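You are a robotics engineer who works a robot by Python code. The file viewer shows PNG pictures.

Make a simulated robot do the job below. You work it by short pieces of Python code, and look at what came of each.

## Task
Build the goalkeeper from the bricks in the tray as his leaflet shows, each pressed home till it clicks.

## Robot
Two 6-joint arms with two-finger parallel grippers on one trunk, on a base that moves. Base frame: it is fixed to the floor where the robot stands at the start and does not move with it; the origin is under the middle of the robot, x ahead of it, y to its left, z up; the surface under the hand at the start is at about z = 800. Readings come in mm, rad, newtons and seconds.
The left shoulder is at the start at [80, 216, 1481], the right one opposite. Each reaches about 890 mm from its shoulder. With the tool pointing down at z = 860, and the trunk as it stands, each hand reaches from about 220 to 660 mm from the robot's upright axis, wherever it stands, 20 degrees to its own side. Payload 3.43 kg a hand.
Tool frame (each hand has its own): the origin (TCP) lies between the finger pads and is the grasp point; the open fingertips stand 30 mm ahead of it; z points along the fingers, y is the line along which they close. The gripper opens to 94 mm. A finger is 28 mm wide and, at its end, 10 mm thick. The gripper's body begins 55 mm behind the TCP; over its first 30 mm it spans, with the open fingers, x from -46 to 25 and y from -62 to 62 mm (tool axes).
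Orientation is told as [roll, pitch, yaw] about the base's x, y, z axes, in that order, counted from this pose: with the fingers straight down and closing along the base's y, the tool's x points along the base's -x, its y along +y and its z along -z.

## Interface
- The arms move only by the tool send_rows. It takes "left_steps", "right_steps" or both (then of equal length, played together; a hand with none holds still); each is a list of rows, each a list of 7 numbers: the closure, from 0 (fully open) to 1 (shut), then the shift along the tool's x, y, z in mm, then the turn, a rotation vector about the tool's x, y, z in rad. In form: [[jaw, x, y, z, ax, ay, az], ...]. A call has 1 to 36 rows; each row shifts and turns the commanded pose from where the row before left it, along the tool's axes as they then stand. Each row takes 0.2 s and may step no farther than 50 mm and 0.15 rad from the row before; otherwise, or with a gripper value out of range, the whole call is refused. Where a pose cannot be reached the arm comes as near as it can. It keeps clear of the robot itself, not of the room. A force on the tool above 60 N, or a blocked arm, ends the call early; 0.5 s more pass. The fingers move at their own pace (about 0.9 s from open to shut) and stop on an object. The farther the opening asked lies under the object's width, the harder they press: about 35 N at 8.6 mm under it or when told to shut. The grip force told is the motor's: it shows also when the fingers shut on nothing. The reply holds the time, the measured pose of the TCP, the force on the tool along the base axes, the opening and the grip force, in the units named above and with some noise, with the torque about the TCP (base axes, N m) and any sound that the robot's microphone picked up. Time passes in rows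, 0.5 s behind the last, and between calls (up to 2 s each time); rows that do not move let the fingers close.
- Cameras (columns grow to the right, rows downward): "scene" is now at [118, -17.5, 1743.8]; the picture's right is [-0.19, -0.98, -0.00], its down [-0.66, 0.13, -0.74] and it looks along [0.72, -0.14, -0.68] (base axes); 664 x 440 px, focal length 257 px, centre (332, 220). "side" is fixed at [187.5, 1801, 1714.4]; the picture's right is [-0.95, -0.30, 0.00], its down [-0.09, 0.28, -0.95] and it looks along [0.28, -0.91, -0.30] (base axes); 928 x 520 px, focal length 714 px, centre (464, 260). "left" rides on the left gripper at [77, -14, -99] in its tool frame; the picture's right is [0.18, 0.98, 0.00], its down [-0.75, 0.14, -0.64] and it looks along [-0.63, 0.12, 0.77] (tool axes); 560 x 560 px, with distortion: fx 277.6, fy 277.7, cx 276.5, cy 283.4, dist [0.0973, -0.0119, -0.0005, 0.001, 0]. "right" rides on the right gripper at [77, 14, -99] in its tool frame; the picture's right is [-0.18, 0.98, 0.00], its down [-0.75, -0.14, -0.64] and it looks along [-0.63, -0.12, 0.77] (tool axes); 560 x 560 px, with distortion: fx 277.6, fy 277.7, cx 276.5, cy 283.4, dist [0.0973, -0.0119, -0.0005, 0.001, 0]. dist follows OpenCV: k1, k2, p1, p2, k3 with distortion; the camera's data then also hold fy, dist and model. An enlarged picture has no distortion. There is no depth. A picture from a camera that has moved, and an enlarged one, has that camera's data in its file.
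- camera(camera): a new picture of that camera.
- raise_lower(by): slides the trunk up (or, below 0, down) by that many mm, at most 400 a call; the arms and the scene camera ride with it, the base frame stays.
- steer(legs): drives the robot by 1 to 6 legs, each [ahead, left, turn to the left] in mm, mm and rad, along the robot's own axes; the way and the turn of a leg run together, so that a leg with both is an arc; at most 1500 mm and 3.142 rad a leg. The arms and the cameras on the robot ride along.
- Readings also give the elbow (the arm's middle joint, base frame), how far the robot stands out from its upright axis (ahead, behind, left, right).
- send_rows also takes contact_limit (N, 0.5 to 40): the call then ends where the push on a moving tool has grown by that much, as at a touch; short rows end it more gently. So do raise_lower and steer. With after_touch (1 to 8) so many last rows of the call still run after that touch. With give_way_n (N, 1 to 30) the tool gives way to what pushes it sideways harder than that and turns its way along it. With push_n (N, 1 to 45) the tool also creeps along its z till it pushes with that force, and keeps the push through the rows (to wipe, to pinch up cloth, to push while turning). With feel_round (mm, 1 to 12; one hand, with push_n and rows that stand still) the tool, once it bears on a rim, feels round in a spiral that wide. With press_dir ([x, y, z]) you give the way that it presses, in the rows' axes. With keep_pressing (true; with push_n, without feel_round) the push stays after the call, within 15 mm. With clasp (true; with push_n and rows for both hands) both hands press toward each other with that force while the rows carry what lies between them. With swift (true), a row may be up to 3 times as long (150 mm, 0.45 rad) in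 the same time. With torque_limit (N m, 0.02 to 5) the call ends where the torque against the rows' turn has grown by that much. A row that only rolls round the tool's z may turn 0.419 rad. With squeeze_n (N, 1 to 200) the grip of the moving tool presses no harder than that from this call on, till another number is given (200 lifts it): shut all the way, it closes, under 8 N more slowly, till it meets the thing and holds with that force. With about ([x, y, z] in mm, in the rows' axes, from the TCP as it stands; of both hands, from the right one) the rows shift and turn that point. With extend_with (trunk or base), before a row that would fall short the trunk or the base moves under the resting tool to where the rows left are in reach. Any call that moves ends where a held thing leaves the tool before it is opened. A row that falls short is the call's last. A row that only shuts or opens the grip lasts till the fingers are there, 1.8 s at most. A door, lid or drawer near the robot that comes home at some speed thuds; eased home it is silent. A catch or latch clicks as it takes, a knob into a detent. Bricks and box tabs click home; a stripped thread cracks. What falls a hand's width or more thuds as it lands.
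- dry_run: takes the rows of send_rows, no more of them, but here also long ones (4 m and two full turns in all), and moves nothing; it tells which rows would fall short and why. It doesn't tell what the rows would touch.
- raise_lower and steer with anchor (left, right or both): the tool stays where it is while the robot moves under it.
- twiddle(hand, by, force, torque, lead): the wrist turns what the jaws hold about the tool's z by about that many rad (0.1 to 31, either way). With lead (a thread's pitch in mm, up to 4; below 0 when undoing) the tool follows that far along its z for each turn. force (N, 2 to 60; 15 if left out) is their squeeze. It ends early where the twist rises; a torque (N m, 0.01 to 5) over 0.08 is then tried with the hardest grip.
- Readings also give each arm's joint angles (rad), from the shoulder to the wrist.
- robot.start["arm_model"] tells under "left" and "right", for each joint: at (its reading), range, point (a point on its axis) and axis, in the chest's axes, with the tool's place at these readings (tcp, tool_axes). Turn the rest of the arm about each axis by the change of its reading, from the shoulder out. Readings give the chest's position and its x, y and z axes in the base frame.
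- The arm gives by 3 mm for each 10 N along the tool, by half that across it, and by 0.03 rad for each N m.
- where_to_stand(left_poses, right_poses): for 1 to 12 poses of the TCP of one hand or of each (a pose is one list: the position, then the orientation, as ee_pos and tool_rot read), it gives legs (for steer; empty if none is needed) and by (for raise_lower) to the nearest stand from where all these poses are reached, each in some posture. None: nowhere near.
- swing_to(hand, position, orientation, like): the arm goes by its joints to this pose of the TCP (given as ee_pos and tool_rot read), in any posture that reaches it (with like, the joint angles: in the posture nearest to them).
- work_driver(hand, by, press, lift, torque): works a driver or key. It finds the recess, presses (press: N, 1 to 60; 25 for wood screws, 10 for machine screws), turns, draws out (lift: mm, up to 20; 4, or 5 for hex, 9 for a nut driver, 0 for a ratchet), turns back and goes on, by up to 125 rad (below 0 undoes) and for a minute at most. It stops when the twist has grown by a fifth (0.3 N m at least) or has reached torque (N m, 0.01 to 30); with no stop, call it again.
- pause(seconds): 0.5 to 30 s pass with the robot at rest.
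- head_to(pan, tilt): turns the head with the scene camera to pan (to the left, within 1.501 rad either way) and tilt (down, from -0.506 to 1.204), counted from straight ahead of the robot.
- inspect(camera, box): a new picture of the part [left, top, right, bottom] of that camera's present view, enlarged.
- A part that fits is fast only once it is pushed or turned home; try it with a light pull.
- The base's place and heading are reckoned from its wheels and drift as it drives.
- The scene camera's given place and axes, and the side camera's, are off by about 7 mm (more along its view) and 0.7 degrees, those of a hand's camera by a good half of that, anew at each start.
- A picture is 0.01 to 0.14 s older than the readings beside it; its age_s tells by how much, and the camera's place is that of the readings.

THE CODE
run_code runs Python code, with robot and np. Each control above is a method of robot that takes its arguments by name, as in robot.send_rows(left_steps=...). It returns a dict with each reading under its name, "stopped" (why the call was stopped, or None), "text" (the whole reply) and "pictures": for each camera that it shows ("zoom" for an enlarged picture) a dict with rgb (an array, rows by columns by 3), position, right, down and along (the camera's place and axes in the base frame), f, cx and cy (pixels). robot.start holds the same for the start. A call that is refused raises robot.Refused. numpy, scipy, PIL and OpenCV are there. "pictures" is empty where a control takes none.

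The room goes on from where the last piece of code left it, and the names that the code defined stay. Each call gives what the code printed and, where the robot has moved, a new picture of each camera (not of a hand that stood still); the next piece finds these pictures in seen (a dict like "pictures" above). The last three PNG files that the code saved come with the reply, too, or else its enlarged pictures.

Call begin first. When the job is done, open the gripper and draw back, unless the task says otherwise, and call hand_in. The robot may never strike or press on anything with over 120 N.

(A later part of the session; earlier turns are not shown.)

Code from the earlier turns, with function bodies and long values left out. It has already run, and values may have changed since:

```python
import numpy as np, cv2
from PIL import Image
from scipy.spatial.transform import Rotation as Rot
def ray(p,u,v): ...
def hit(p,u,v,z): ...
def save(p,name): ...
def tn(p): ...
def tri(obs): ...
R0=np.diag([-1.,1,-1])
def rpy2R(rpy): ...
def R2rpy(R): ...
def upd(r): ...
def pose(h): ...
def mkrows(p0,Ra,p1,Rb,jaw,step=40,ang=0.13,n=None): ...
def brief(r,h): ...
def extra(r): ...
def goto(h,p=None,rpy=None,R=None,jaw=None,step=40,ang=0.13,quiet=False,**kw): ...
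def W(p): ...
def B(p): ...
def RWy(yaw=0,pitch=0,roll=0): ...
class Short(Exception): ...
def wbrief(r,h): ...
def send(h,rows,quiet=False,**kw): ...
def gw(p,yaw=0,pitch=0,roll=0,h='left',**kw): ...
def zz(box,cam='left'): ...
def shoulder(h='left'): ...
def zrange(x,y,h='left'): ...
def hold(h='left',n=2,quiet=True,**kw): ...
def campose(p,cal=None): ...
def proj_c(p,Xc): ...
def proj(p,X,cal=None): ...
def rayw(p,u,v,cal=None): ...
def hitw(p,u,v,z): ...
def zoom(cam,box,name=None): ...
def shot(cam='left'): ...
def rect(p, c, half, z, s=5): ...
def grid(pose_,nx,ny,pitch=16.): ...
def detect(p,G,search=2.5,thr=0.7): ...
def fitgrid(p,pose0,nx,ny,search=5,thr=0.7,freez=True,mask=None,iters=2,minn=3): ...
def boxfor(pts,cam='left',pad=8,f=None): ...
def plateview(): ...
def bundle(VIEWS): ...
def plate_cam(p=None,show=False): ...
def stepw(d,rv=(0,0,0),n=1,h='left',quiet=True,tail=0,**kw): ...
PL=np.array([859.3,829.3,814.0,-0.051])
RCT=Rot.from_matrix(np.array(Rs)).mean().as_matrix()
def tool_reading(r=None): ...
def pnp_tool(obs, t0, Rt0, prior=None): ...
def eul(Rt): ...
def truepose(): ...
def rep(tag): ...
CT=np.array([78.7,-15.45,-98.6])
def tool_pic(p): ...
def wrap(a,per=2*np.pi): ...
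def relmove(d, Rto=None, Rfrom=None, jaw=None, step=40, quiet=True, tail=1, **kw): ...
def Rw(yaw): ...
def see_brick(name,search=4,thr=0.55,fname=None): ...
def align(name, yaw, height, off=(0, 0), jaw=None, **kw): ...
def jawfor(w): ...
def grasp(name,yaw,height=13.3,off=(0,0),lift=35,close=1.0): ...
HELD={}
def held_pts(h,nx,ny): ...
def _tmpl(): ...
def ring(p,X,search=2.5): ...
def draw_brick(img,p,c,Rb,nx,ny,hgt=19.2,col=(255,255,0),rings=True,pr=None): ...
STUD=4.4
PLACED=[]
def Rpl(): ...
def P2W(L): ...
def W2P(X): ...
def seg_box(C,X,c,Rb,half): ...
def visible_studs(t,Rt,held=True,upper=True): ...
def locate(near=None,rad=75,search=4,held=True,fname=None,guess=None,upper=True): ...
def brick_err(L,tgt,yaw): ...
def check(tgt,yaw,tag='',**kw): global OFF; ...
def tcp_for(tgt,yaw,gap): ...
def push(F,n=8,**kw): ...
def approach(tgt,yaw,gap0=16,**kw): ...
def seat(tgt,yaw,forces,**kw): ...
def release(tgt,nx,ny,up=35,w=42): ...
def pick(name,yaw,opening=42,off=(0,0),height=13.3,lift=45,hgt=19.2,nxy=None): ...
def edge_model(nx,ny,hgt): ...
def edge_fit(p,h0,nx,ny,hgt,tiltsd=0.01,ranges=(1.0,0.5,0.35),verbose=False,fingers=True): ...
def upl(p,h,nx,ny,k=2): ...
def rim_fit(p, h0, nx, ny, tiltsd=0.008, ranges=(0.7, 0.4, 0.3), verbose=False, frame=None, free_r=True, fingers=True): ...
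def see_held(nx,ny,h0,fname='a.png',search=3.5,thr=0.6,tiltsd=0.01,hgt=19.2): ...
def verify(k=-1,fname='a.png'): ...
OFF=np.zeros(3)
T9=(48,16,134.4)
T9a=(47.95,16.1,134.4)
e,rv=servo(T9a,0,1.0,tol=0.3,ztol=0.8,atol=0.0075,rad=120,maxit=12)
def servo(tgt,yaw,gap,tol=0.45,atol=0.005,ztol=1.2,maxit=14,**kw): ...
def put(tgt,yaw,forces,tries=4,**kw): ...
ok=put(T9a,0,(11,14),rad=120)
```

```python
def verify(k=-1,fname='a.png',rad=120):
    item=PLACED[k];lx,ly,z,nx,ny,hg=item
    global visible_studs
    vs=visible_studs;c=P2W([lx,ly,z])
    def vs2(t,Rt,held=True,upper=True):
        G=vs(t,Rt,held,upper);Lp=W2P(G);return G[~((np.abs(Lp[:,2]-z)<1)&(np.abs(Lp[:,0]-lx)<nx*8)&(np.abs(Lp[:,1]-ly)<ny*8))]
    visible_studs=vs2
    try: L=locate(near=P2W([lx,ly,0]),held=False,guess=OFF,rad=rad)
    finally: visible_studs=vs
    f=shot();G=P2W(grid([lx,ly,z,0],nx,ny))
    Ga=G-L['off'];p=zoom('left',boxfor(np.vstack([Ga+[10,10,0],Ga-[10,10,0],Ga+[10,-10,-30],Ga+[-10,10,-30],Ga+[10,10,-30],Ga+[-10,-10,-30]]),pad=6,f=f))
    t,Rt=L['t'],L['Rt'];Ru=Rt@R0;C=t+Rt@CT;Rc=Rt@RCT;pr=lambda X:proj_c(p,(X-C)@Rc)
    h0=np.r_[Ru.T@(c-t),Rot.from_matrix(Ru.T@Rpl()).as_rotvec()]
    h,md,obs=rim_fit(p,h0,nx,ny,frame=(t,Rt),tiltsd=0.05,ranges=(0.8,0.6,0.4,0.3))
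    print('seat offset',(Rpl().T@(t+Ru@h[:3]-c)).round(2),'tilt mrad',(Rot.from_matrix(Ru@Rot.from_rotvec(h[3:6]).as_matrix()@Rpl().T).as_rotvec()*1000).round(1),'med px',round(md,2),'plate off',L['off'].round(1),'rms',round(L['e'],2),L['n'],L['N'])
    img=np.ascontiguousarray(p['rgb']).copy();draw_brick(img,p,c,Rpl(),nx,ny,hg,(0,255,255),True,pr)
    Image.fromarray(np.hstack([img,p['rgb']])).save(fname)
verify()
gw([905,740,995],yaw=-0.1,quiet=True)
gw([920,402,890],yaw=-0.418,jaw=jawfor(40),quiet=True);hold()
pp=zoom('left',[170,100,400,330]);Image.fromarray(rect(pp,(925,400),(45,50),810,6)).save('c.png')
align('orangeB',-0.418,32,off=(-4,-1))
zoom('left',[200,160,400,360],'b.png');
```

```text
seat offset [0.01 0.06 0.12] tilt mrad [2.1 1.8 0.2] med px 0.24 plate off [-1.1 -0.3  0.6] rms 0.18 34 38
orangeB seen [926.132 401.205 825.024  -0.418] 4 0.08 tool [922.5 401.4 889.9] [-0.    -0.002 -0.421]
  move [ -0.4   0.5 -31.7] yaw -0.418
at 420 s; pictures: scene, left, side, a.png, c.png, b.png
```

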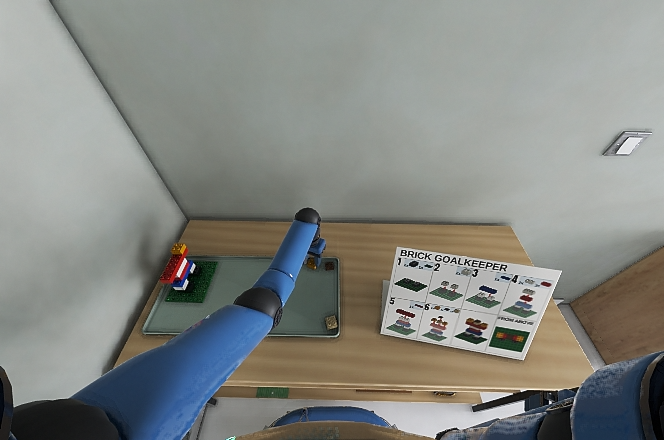

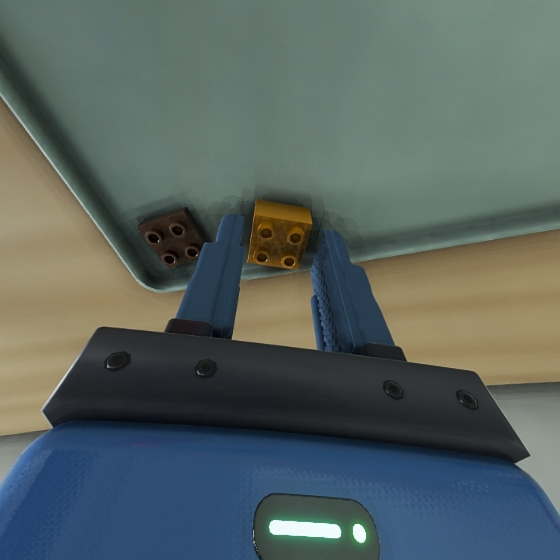

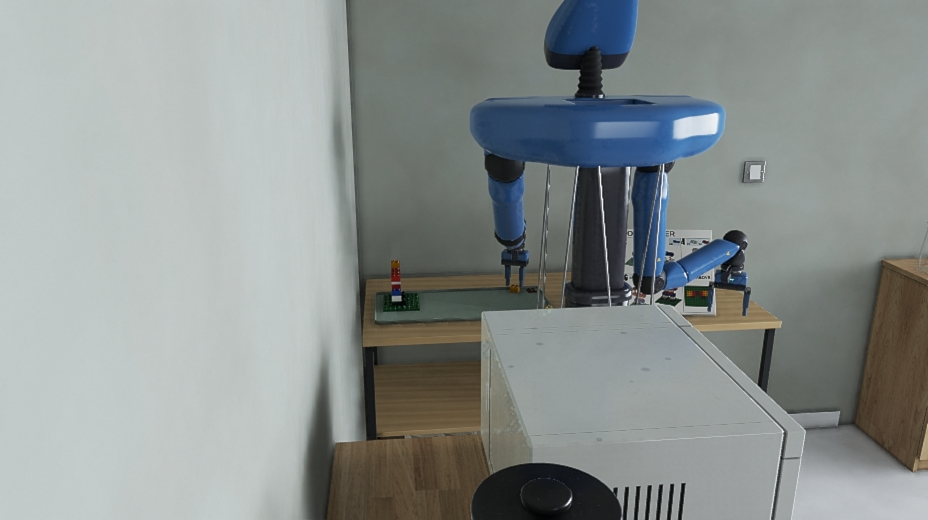

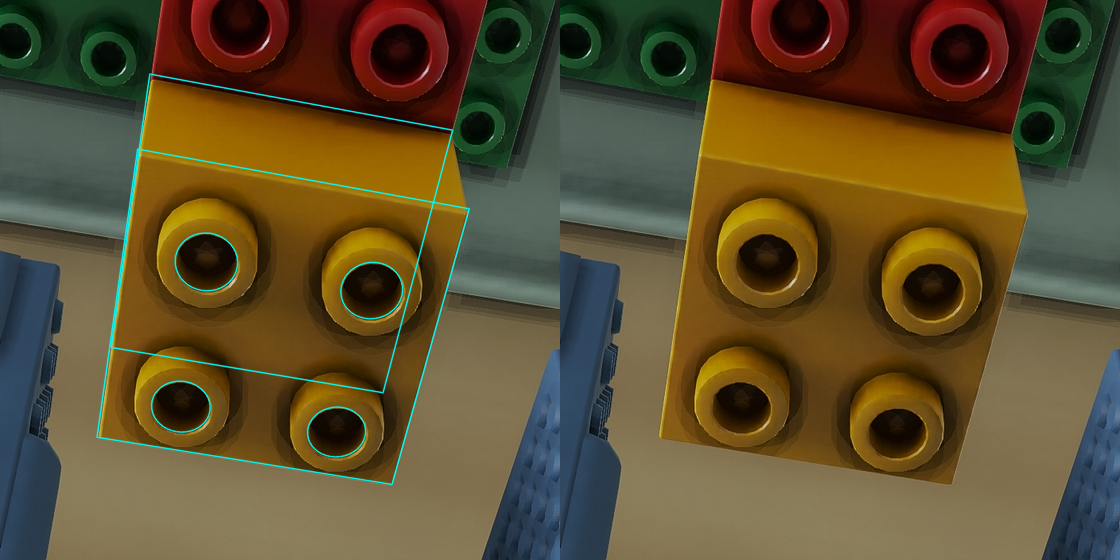

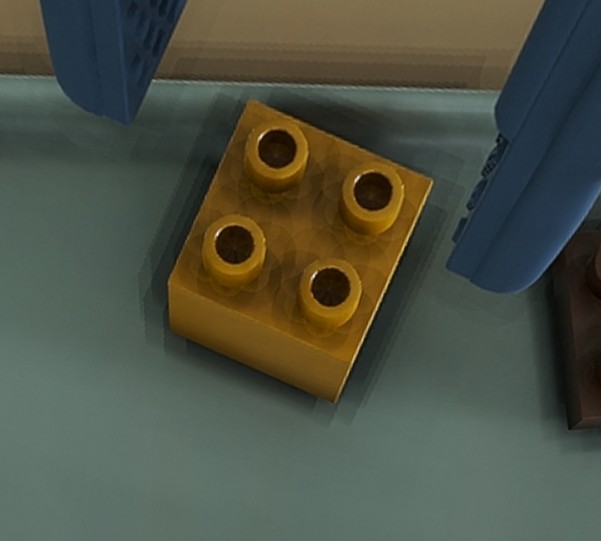

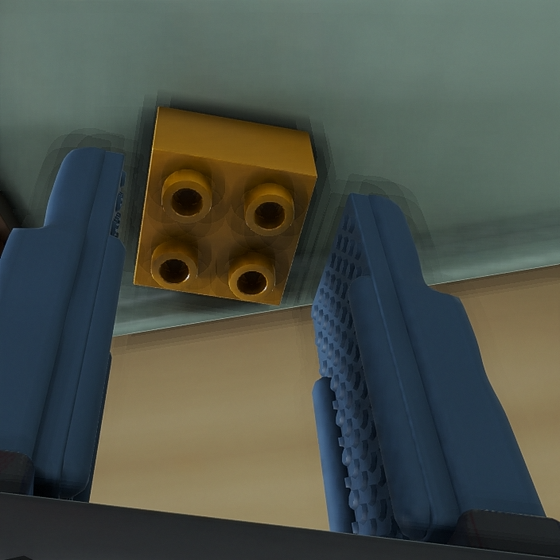

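```python
grasp('orangeB',-0.418,off=(-4,-1),lift=100)
see_held(2,2,[3,0.6,-13,0,0,0],fname='b.png')
r=upd(robot.raise_lower(by=30));print(shoulder(),wbrief(r,'left'))
T10=(-48,16,134.4);T10a=(-48.0,16.25,134.4)
gw([880,620,980],yaw=-0.1,quiet=True)
gw([830,770,992],yaw=-0.05,quiet=True)
gw(tcp_for(T10,0,25),yaw=PL[3],quiet=True);hold()
see_held(2,2,HELD['h'],fname=None,search=2)
servo(T10a,0,16,tol=1.0,atol=0.008,rad=130,fname='a.png')
servo(T10a,0,6,tol=1.0,atol=0.008,rad=130)
zoom('side',[372,250,434,315],'c.png');
```

```text
orangeB seen [925.546 401.423 827.043  -0.419] 4 0.37 tool [921.7 402.8 859.5] [-0.    -0.003 -0.42 ]
t=421.7 left W=[921.3 402.1 839.3] rpy=[ 0.001 -0.005 -0.419] F=[ 0.2 -0.8 -0.3] T=[-0.   -0.01  0.  ] w=40.3 ff=0.0 stop=None 
t=422.5 left W=[919.3 402.1 839.6] rpy=[-0.002  0.005 -0.419] F=[ 1.5 -0.6  0.1] T=[-0.01  0.   -0.01] w=30.2 ff=34.3 stop=None 
t=423.0 left W=[919.4 402.  839.6] rpy=[-0.002  0.005 -0.419] F=[ 0.1 -0.   0.7] T=[ 0.01 -0.03  0.  ] w=30.6 ff=35.3 stop=None 
t=425.4 left W=[919.2 403.  939.5] rpy=[-0.002  0.005 -0.419] F=[-0.1 -0.1  0.2] T=[-0.02 -0.01 -0.01] w=30.6 ff=34.7 stop=None 
held rings [  5.653   0.462 -13.118   0.004  -0.022   0.003] 3 rims [  5.602   0.643 -12.935   0.     -0.01   -0.003   2.858   4.66 ] med px 0.3
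[ 380.351  557.595 1414.603] t=426.4 left W=[919.2 403.1 969.6] rpy=[-0.002  0.005 -0.419] F=[ 0.4  0.7 -0.1] T=[ 0.   -0.04 -0.04] w=30.6 ff=34.7 stop=None
held rings [  6.634   0.858 -14.483  -0.006  -0.043  -0.009] 4 rims [  5.65    0.65  -12.947  -0.     -0.011  -0.003   2.874   4.651] med px 0.28
  servo err [-1.81 -2.91 28.75] tilt/yaw [  3.  -12.2  -2.2] mrad  studs 32/34 rms 0.16 off [-0.7 -1.2 -0.5]
  servo err [-0.51 -1.32 21.56] tilt/yaw [-6.  -1.5 -2. ] mrad  studs 30/32 rms 0.16 off [-1.1 -0.7  1. ]
  servo err [ 1.05 -0.22 21.06] tilt/yaw [-5.8 -1.8 -2.1] mrad  studs 31/33 rms 0.16 off [-1.4 -0.8  0.6]
  servo err [ 0.99 -0.28 21.09] tilt/yaw [-5.7 -2.  -2.2] mrad  studs 31/33 rms 0.16 off [-1.4 -0.8  0.5]
  servo err [ 0.18  0.47 20.26] tilt/yaw [-6.5 -1.9 -2.3] mrad  studs 33/35 rms 0.16 off [-1.9 -1.1  0.1]
  servo err [ 0.18  0.47 20.26] tilt/yaw [-6.5 -1.9 -2.3] mrad  studs 32/34 rms 0.16 off [-1.9 -1.1  0.1]
  servo err [-0.13  0.43 11.35] tilt/yaw [ 2.4 -2.1 -2.3] mrad  studs 32/34 rms 0.18 off [-0.1 -1.7 -0.9]
at 435 s; pictures: scene, right, left, side, b.png, a.png, c.png
```

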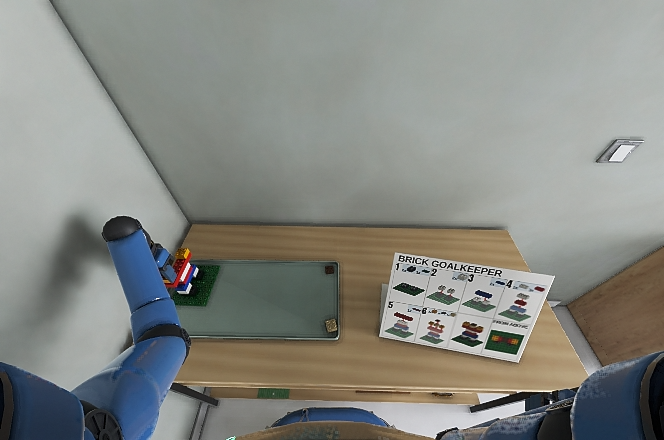

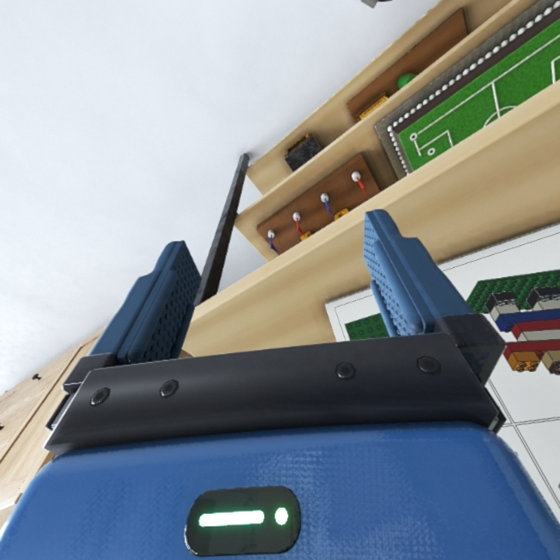

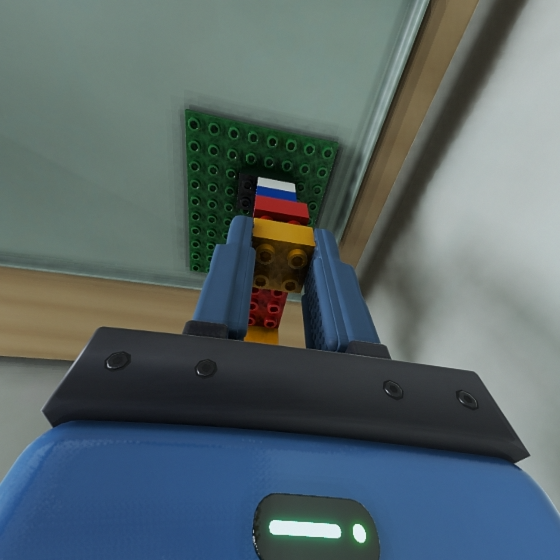

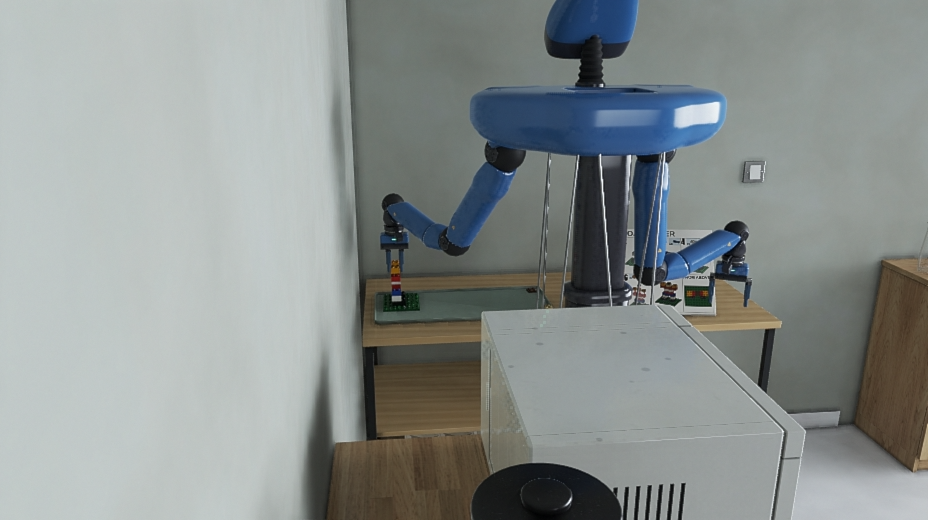

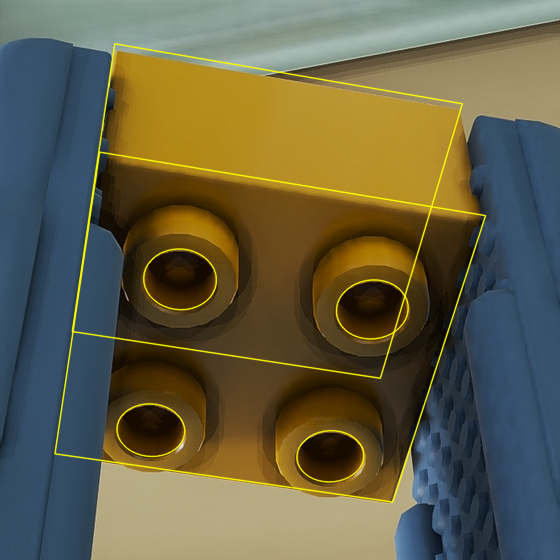

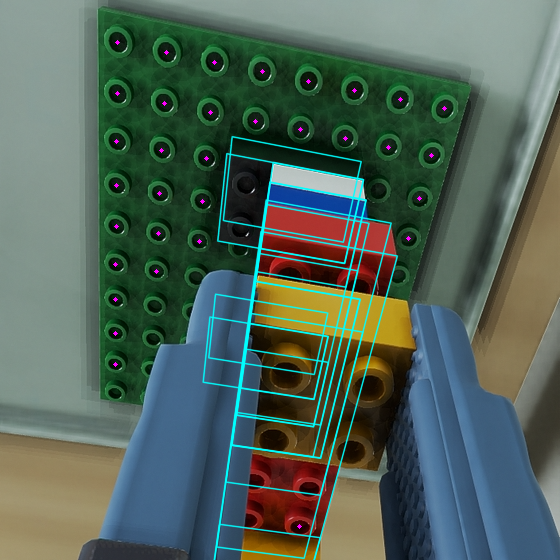

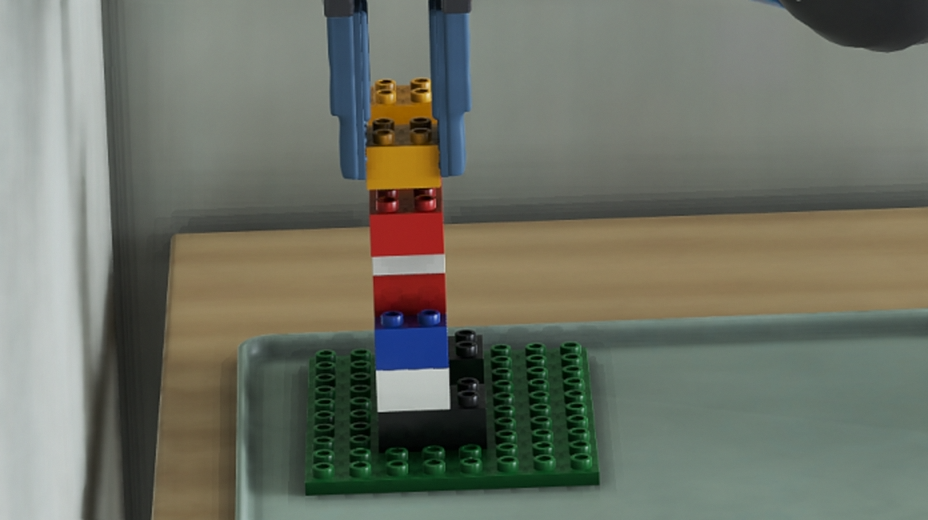

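```python
ok=put(T10a,0,(11,14),rad=130)
if ok:
    release(T10,2,2);verify()
zoom('side',[372,250,434,315],'c.png');
```

```text
servo err [-0.16  0.39 11.41] tilt/yaw [ 2.8 -2.3 -2.3] mrad  studs 31/33 rms 0.17 off [-0.1 -1.8 -0.9]
  servo err [0.25 0.64 5.6 ] tilt/yaw [ 3.2 -2.7 -2. ] mrad  studs 31/33 rms 0.16 off [-1.7 -1.6  0.7]
  servo err [ 0.23 -0.48  6.16] tilt/yaw [ 2.7 -4.  -2.3] mrad  studs 31/32 rms 0.17 off [-1.  -0.4  0.5]
  servo err [-0.03  0.38  5.87] tilt/yaw [ 2.5 -2.2 -2. ] mrad  studs 32/33 rms 0.18 off [-2.4 -0.4 -0.7]
  servo err [0.13 0.3  5.97] tilt/yaw [ 3.  -2.5 -2.1] mrad  studs 31/33 rms 0.17 off [-2.4 -0.4 -0.7]
t=439.2 left W=[812.2 848.4 964.1] rpy=[ 0.     0.01  -0.048] F=[-1.1 -0.6  7.5] T=[-0.03  0.01  0.01] w=30.6 ff=35.1 stop=None 
  lead-in err [-0.06 -0.15  3.03] tilt/yaw [ 3.3 -4.5 -1.3] mrad  studs 32/33 rms 0.14 off [-0.5 -1.   0.8]
t=441.0 left W=[811.6 847.3 960.2] rpy=[ 0.     0.01  -0.048] F=[-1.4 -0.6  9.5] T=[-0.02  0.04  0.01] w=30.6 ff=34.5 stop=None ['heard: click']
  push 11 err [-0.07 -0.16 -0.01] tilt/yaw [ 4.4 -5.5 -1.2] mrad  studs 31/32 rms 0.15 off [-0.6 -0.4  1.2]
  before opening t=443.5 left W=[811.7 847.4 960.2] rpy=[ 0.     0.012 -0.048] F=[0.4 0.4 3.7] T=[-0.   -0.03  0.02] w=30.6 ff=35.8 stop=None
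t=444.8 left W=[812.3 848.9 960. ] rpy=[ 0.     0.012 -0.048] F=[-0.  -0.1 -0.5] T=[-0.03  0.    0.  ] w=42.4 ff=0.0 stop=None 
t=446.6 left W=[811.5 849.7 994.7] rpy=[ 0.     0.012 -0.048] F=[ 0.2 -0.4 -0.3] T=[-0.02 -0.    0.03] w=42.4 ff=0.1 stop=None 
seat offset [-0.27 -0.06  0.27] tilt mrad [ 2.8 -0.4 -0.8] med px 0.19 plate off [-2.2  0.5  1.3] rms 0.13 33 35
at 447 s; pictures: scene, left, side, a.png, c.png
```

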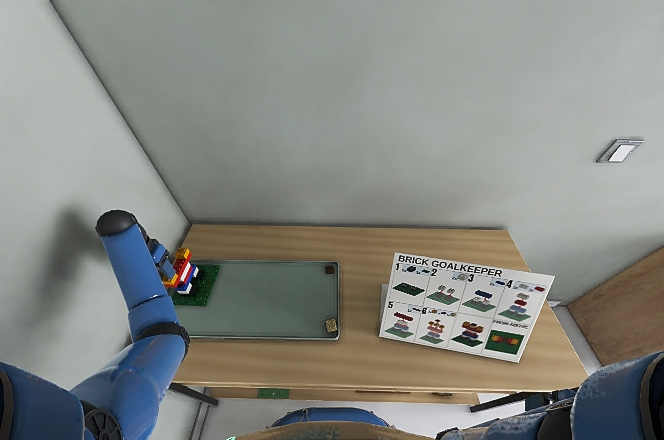

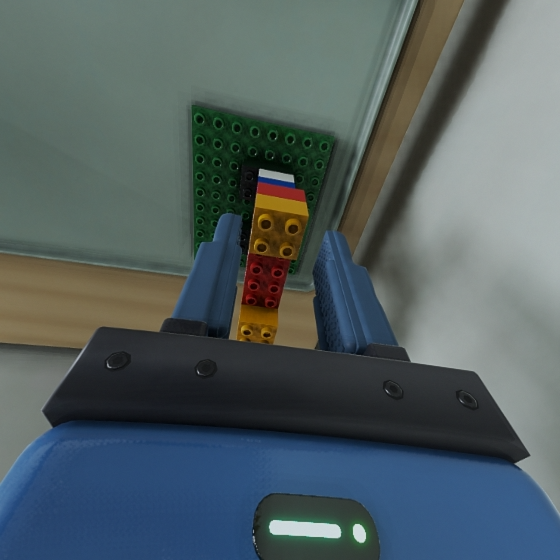

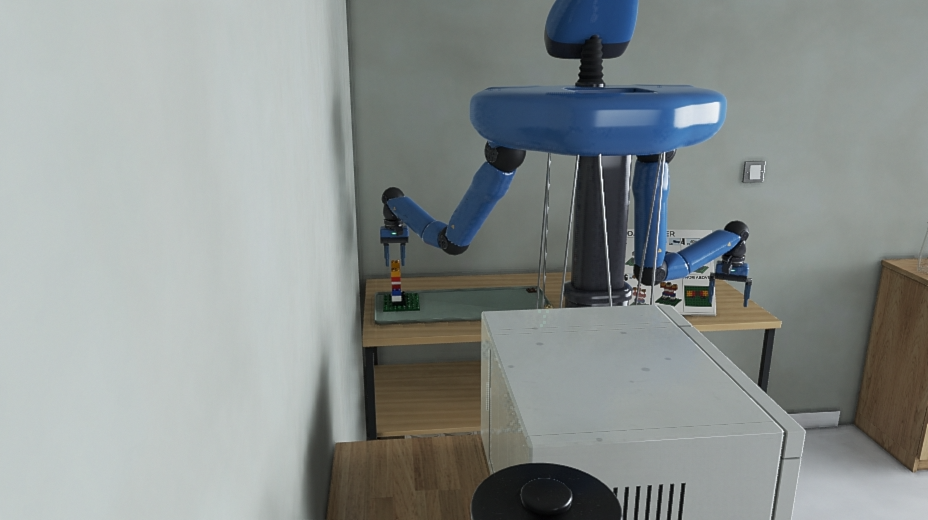

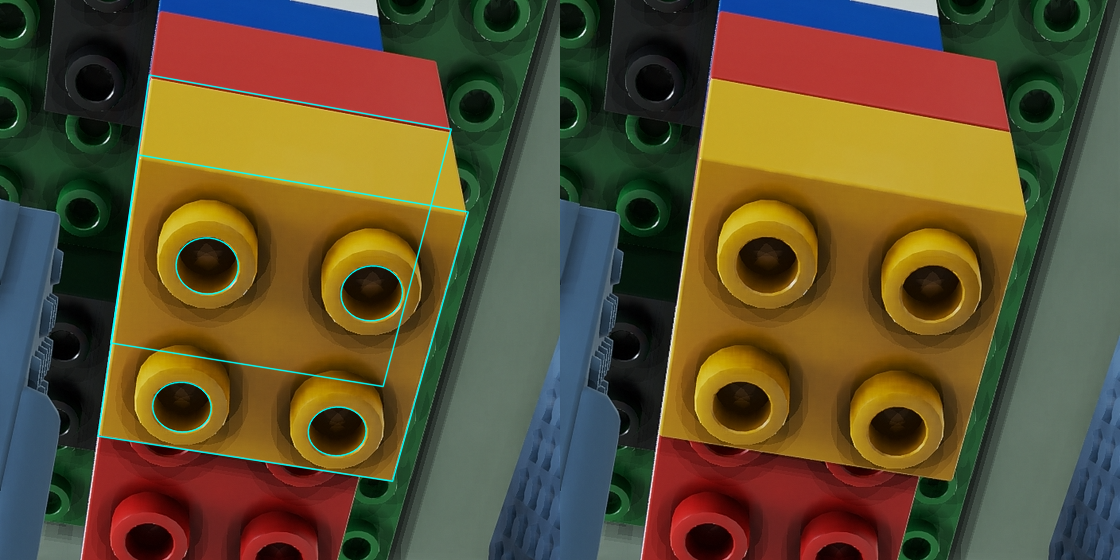

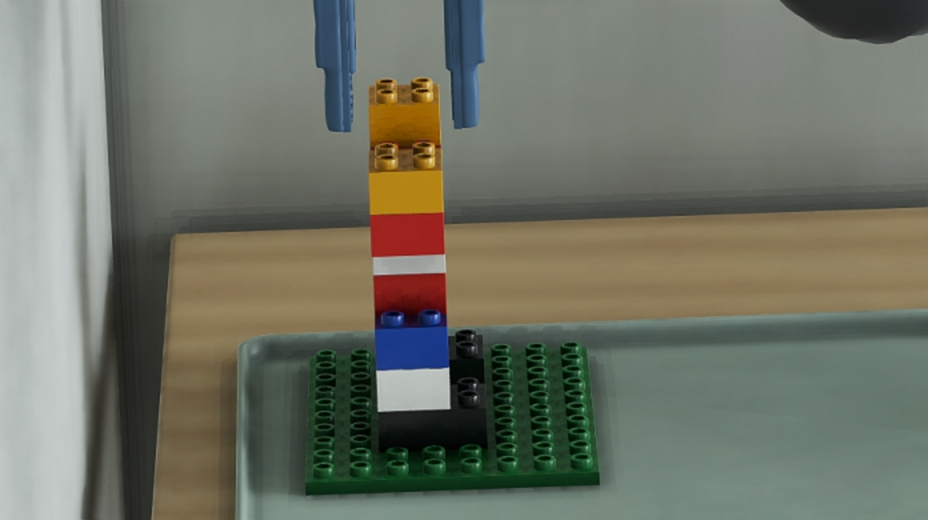

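```python
gw([840,760,993],yaw=-0.05,quiet=True)
gw([800,520,940],yaw=0.1,quiet=True)
gw([720,340,890],yaw=0.24,quiet=True);hold()
pp=zoom('left',[150,60,420,330]);Image.fromarray(np.hstack([rect(pp,(700,335),(50,50),827,5),rect(pp,(700,335),(50,50),806,5)])).save('a.png')
try: see_brick('tan',search=6)
except Exception as ex: print(ex)
```

```text
tan seen [704.889 335.674 825.388   0.254] 4 0.08 tool [719.4 339.4 884.6] [-0.    -0.001  0.242]
at 452 s; pictures: scene, left, side, a.png
```

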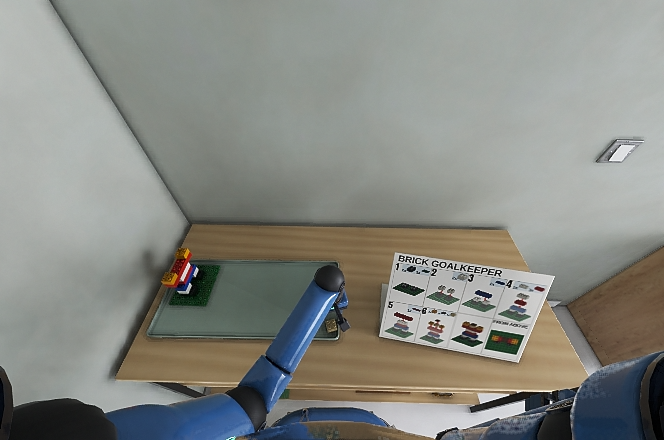

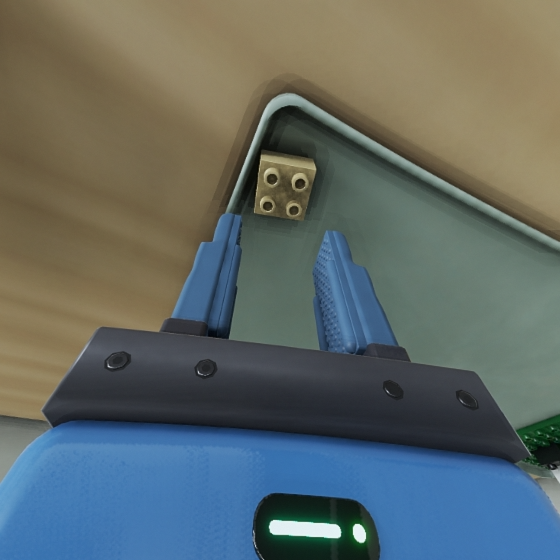

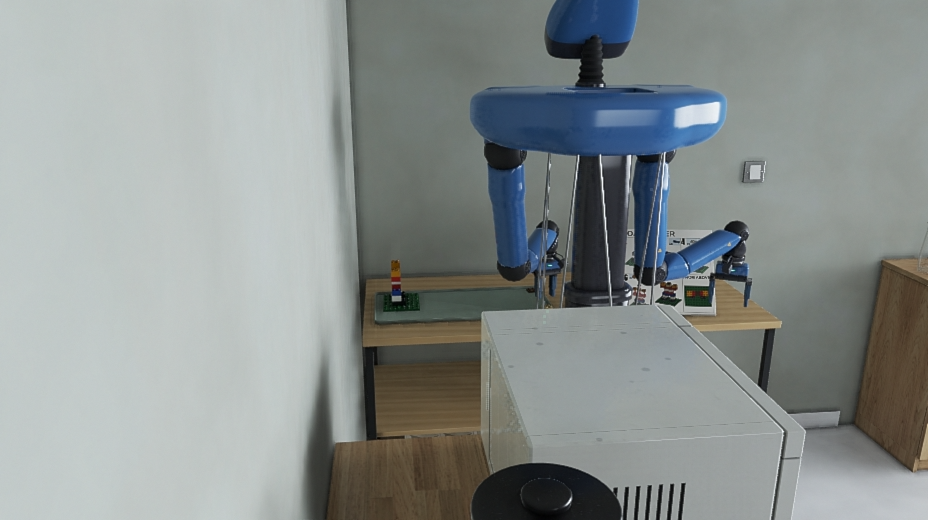

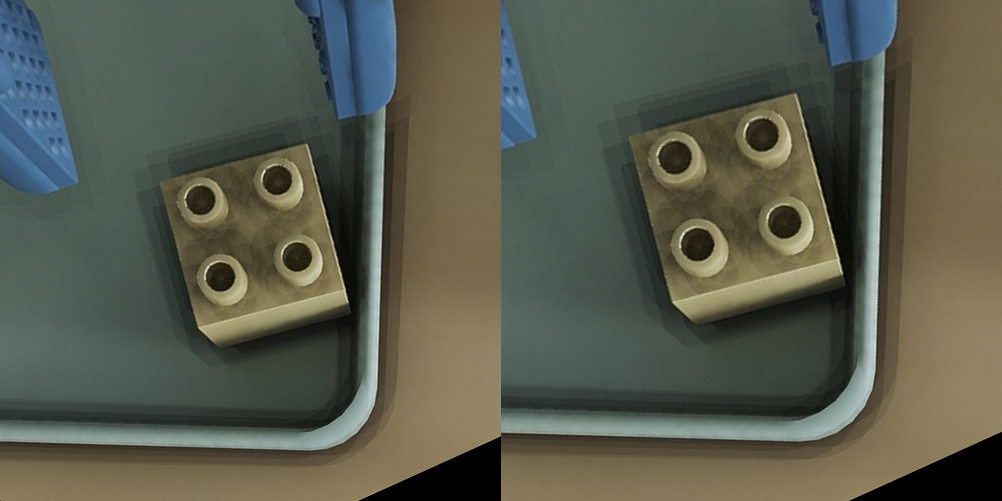

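```python
gw([703,339,882],yaw=-1.317,jaw=jawfor(40),quiet=True);hold()
align('tan',-1.317,32,off=(-3,0))
zoom('left',[200,160,400,360],'c.png')
grasp('tan',-1.317,off=(-3,0),lift=70)
see_held(2,2,[3,0.6,-13,0,0,0],fname='b.png');
```

```text
tan seen [705.129 334.432 825.507   0.252] 4 0.07 tool [703.2 339.3 882.8] [-0.005  0.002 -1.319]
  move [  1.2  -1.9 -24.4] yaw -1.319
tan seen [705.45  334.09  826.442   0.251] 4 0.2 tool [704.5 337.2 859.6] [ 0.003 -0.    -1.318]
t=457.7 left W=[703.6 336.  841. ] rpy=[ 0.001  0.    -1.317] F=[-0.  -0.3 -0.3] T=[-0.01  0.    0.  ] w=40.5 ff=0.0 stop=None 
t=458.5 left W=[703.9 335.9 840.7] rpy=[ 0.001  0.    -1.317] F=[-0.6  0.5  0.5] T=[ 0.01  0.02 -0.04] w=31.0 ff=35.5 stop=None 
t=459.0 left W=[703.8 335.9 840.7] rpy=[ 0.001  0.    -1.317] F=[ 0.3 -0.3  1. ] T=[-0.04 -0.02 -0.01] w=31.0 ff=35.4 stop=None 
t=460.7 left W=[704.9 337.9 909.5] rpy=[ 0.001  0.    -1.317] F=[ 0.1 -0.5 -0.1] T=[ 0.02  0.   -0.05] w=31.0 ff=35.4 stop=None 
held rings [  3.307   0.731 -12.696  -0.002  -0.019  -0.006] 4 rims [  2.89    0.663 -12.028  -0.002  -0.002  -0.002   2.893   4.628] med px 0.24
at 461 s; pictures: scene, left, side, c.png, b.png
```

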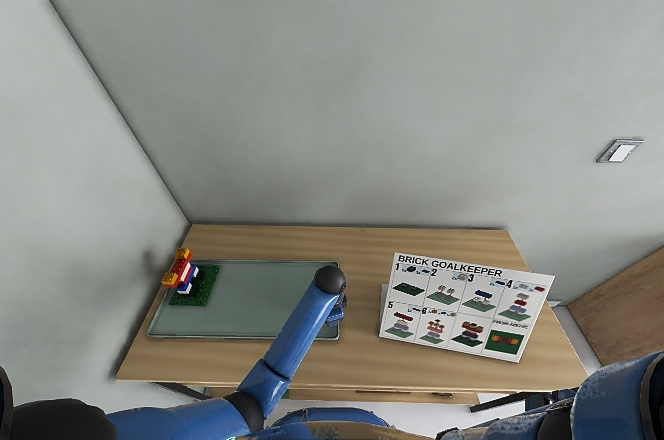

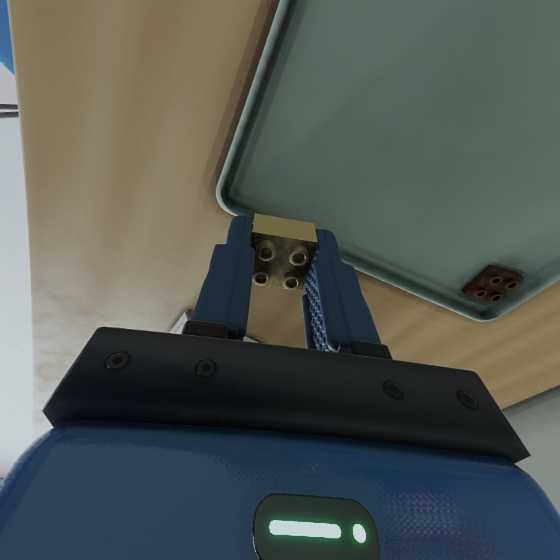

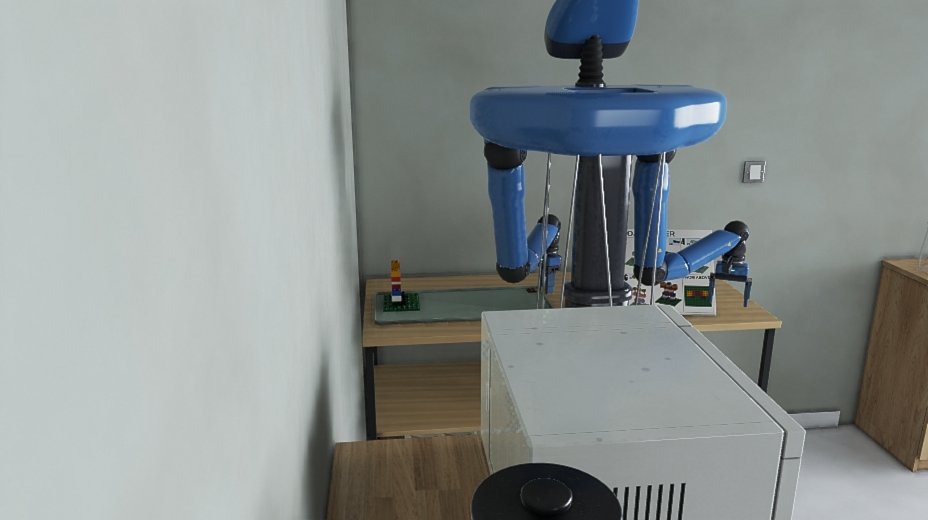

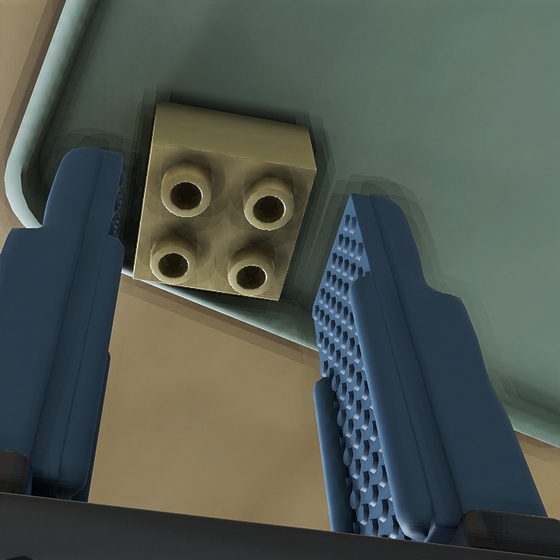

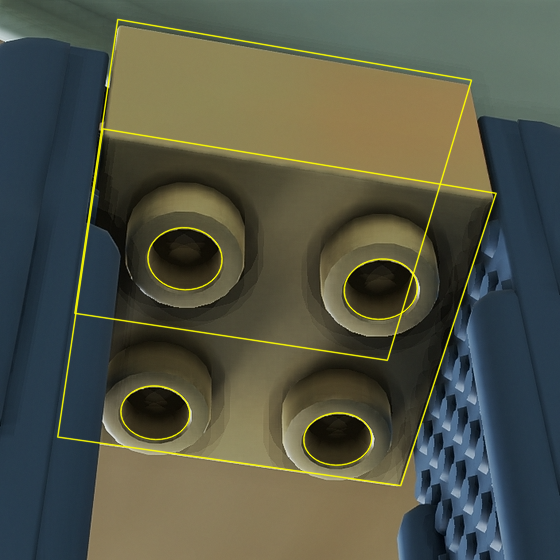

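```python
T11=(0,16,134.4);T11a=(0.0,16.15,134.4)
gw([820,480,945],yaw=-0.5,quiet=True)
gw([865,740,1000],yaw=-0.05,quiet=True)
gw(tcp_for(T11,0,35),yaw=PL[3],quiet=True);hold()
see_held(2,2,HELD['h'],fname=None,search=2)
servo(T11a,0,22,tol=1.5,atol=0.008,ztol=2,rad=130,fname='b.png')
servo(T11a,0,6,tol=1.0,atol=0.008,rad=130)
ok=put(T11a,0,(12,16),rad=130)
if ok:
    release(T11,2,2);verify()
zoom('side',[372,250,434,315],'c.png');
```

```text
held rings [  3.908   0.92  -13.697  -0.004  -0.031  -0.003] 4 rims [  2.774   0.656 -12.     -0.004  -0.003  -0.003   2.833   4.693] med px 0.3
  servo err [ 0.4  -0.44 39.83] tilt/yaw [-3.3 -5.1 -4.1] mrad  studs 41/44 rms 0.14 off [-2.1 -0.9 -0.2]
  servo err [-1.27 -0.83 27.43] tilt/yaw [-2.8 -5.3 -4. ] mrad  studs 39/43 rms 0.13 off [-0.9  0.3  0.3]
  servo err [-0.92 -0.66 27.13] tilt/yaw [-2.8 -5.5 -3.9] mrad  studs 38/42 rms 0.14 off [-0.8  0.3  0.3]
  servo err [-0.92 -0.66 27.13] tilt/yaw [-2.8 -5.5 -3.9] mrad  studs 38/42 rms 0.14 off [-0.8  0.3  0.3]
  servo err [-1.45  0.15 12.11] tilt/yaw [-3.  -5.3 -3.9] mrad  studs 39/42 rms 0.15 off [-0.8 -0.   0.5]
  servo err [-0.21  0.04 11.31] tilt/yaw [-2.8 -5.4 -4.1] mrad  studs 38/42 rms 0.13 off [-1.5  0.  -0.2]
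  servo err [-0.21  0.04 11.31] tilt/yaw [-2.8 -5.5 -4. ] mrad  studs 38/42 rms 0.13 off [-1.5  0.  -0.2]
  servo err [-1.1   0.24  6.16] tilt/yaw [-2.7 -5.9 -4. ] mrad  studs 39/42 rms 0.13 off [-1.9 -0.1  1.1]
  servo err [0.06 0.29 5.89] tilt/yaw [-2.8 -5.6 -4. ] mrad  studs 39/42 rms 0.14 off [-1.5 -0.7 -0.1]
t=472.3 left W=[863.2 846.8 962.4] rpy=[-0.002 -0.001 -0.05 ] F=[-0.8 -0.2  4.2] T=[-0.03  0.03  0.01] w=31.0 ff=35.5 stop=None 
  lead-in err [-0.08  0.01  3.33] tilt/yaw [-1.4 -7.  -1.7] mrad  studs 38/42 rms 0.14 off [-1.5 -0.1  0.3]
t=474.2 left W=[863.1 845.5 960.1] rpy=[ 0.    -0.001 -0.05 ] F=[-1.9 -0.4 10.9] T=[-0.03  0.07 -0.01] w=31.0 ff=34.8 stop=None ['heard: click']
  push 12 err [-0.04 -0.01  0.25] tilt/yaw [-0.4 -8.2 -1.6] mrad  studs 39/39 rms 0.17 off [-1.2  0.9 -0.1]
  before opening t=475.8 left W=[863.2 845.6 960.1] rpy=[-0.001  0.001 -0.05 ] F=[-0.5  0.2  3.6] T=[-0.03  0.03  0.  ] w=31.0 ff=35.4 stop=None
t=477.5 left W=[863.4 845.6 959.9] rpy=[-0.002  0.002 -0.05 ] F=[0.4 0.7 0.1] T=[-0.01  0.03 -0.02] w=41.9 ff=0.0 stop=None 
t=479.0 left W=[862.3 846.  993.1] rpy=[-0.002  0.002 -0.05 ] F=[ 0.2  0.1 -1.3] T=[ 0.01 -0.01 -0.01] w=41.9 ff=0.0 stop=None 
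seat offset [-0.07  0.17  0.2 ] tilt mrad [ 1.1 -3.8  0.2] med px 0.17 plate off [-1.9 -0.1 -0.2] rms 0.14 39 44
at 479 s; pictures: scene, left, side, b.png, a.png, c.png
```

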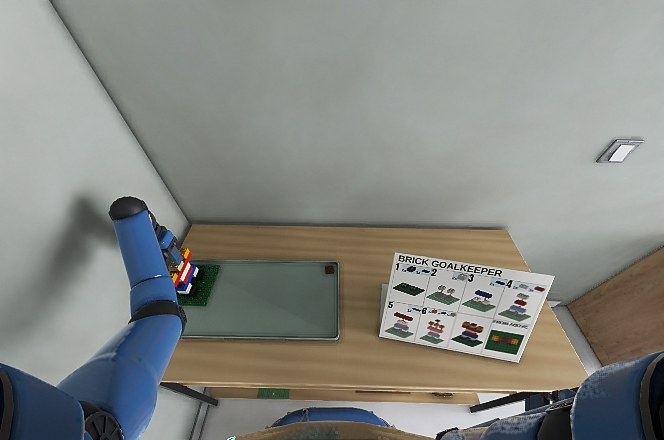

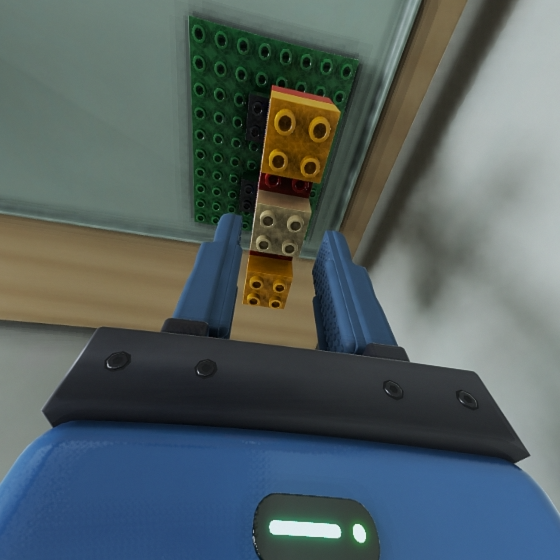

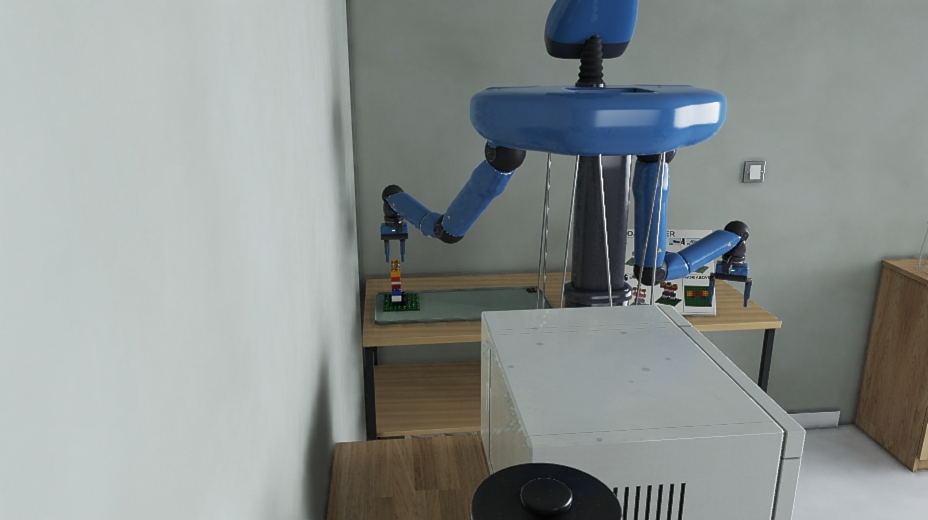

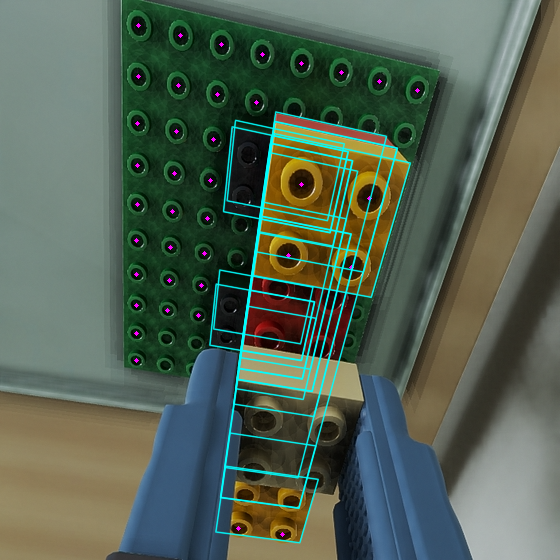

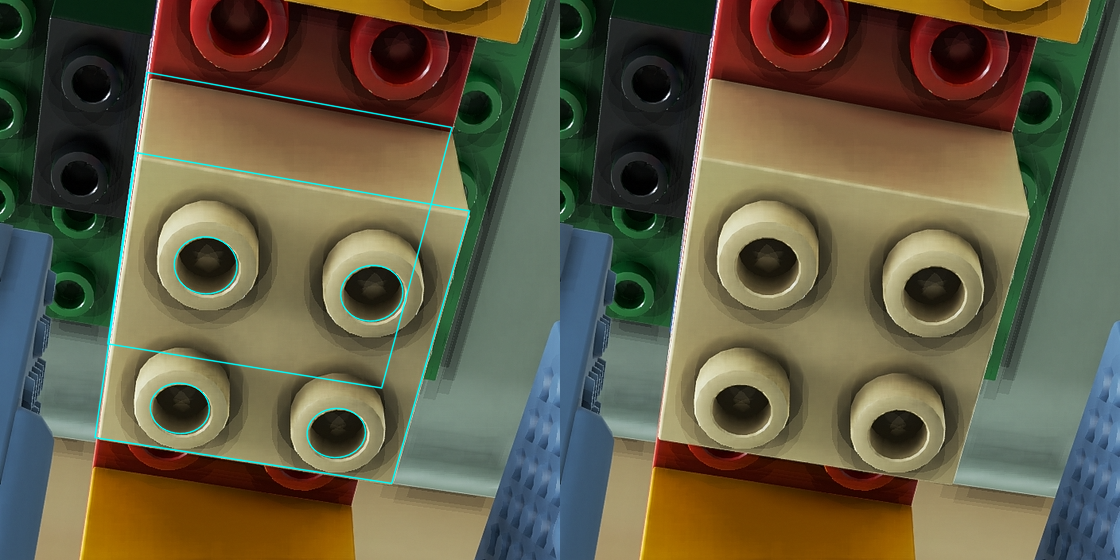

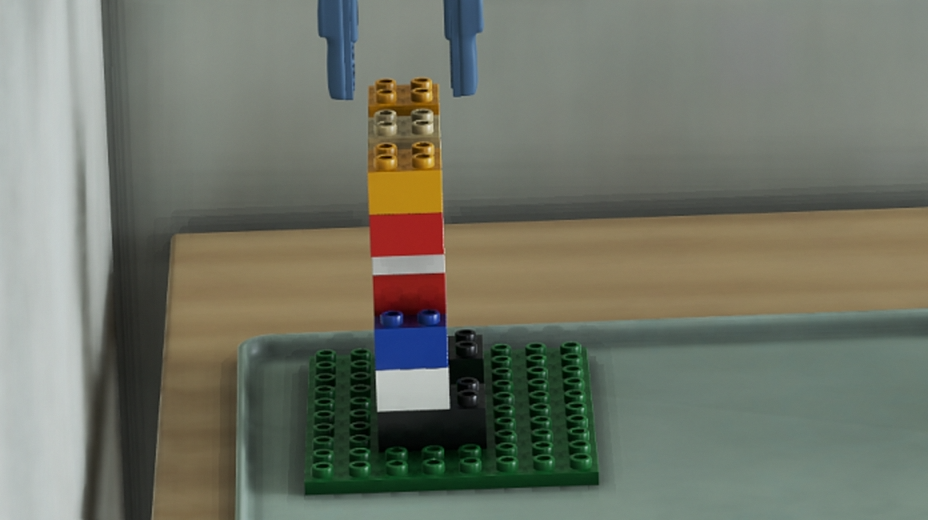

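```python
gw([870,740,1000],yaw=0.0,quiet=True)
gw([900,450,960],yaw=0.1,quiet=True)
r=upd(robot.raise_lower(by=-42));print(shoulder(),wbrief(r,'left'))
gw([935,338,885],yaw=0.098,jaw=jawfor(60),quiet=True);hold()
pp=zoom('left',[190,70,400,280]);Image.fromarray(np.hstack([rect(pp,(920,335),(45,45),814.4,6),rect(pp,(920,335),(45,45),803.6,6)])).save('a.png')
see_brick('brown');save(pp,'b.png')
```

```text
[ 380.494  558.407 1374.316] t=483.5 left W=[900.5 449.5 923.7] rpy=[ 0.002 -0.002  0.102] F=[-0.7 -0.6 -0.7] T=[-0.02  0.01 -0.01] w=41.9 ff=0.0 stop=None
brown seen [917.138 340.258 815.054   0.1  ] 4 0.07 tool [936.  338.  884.6] [-0.003  0.002  0.101]
at 485 s; pictures: scene, right, left, side, a.png, b.png
```

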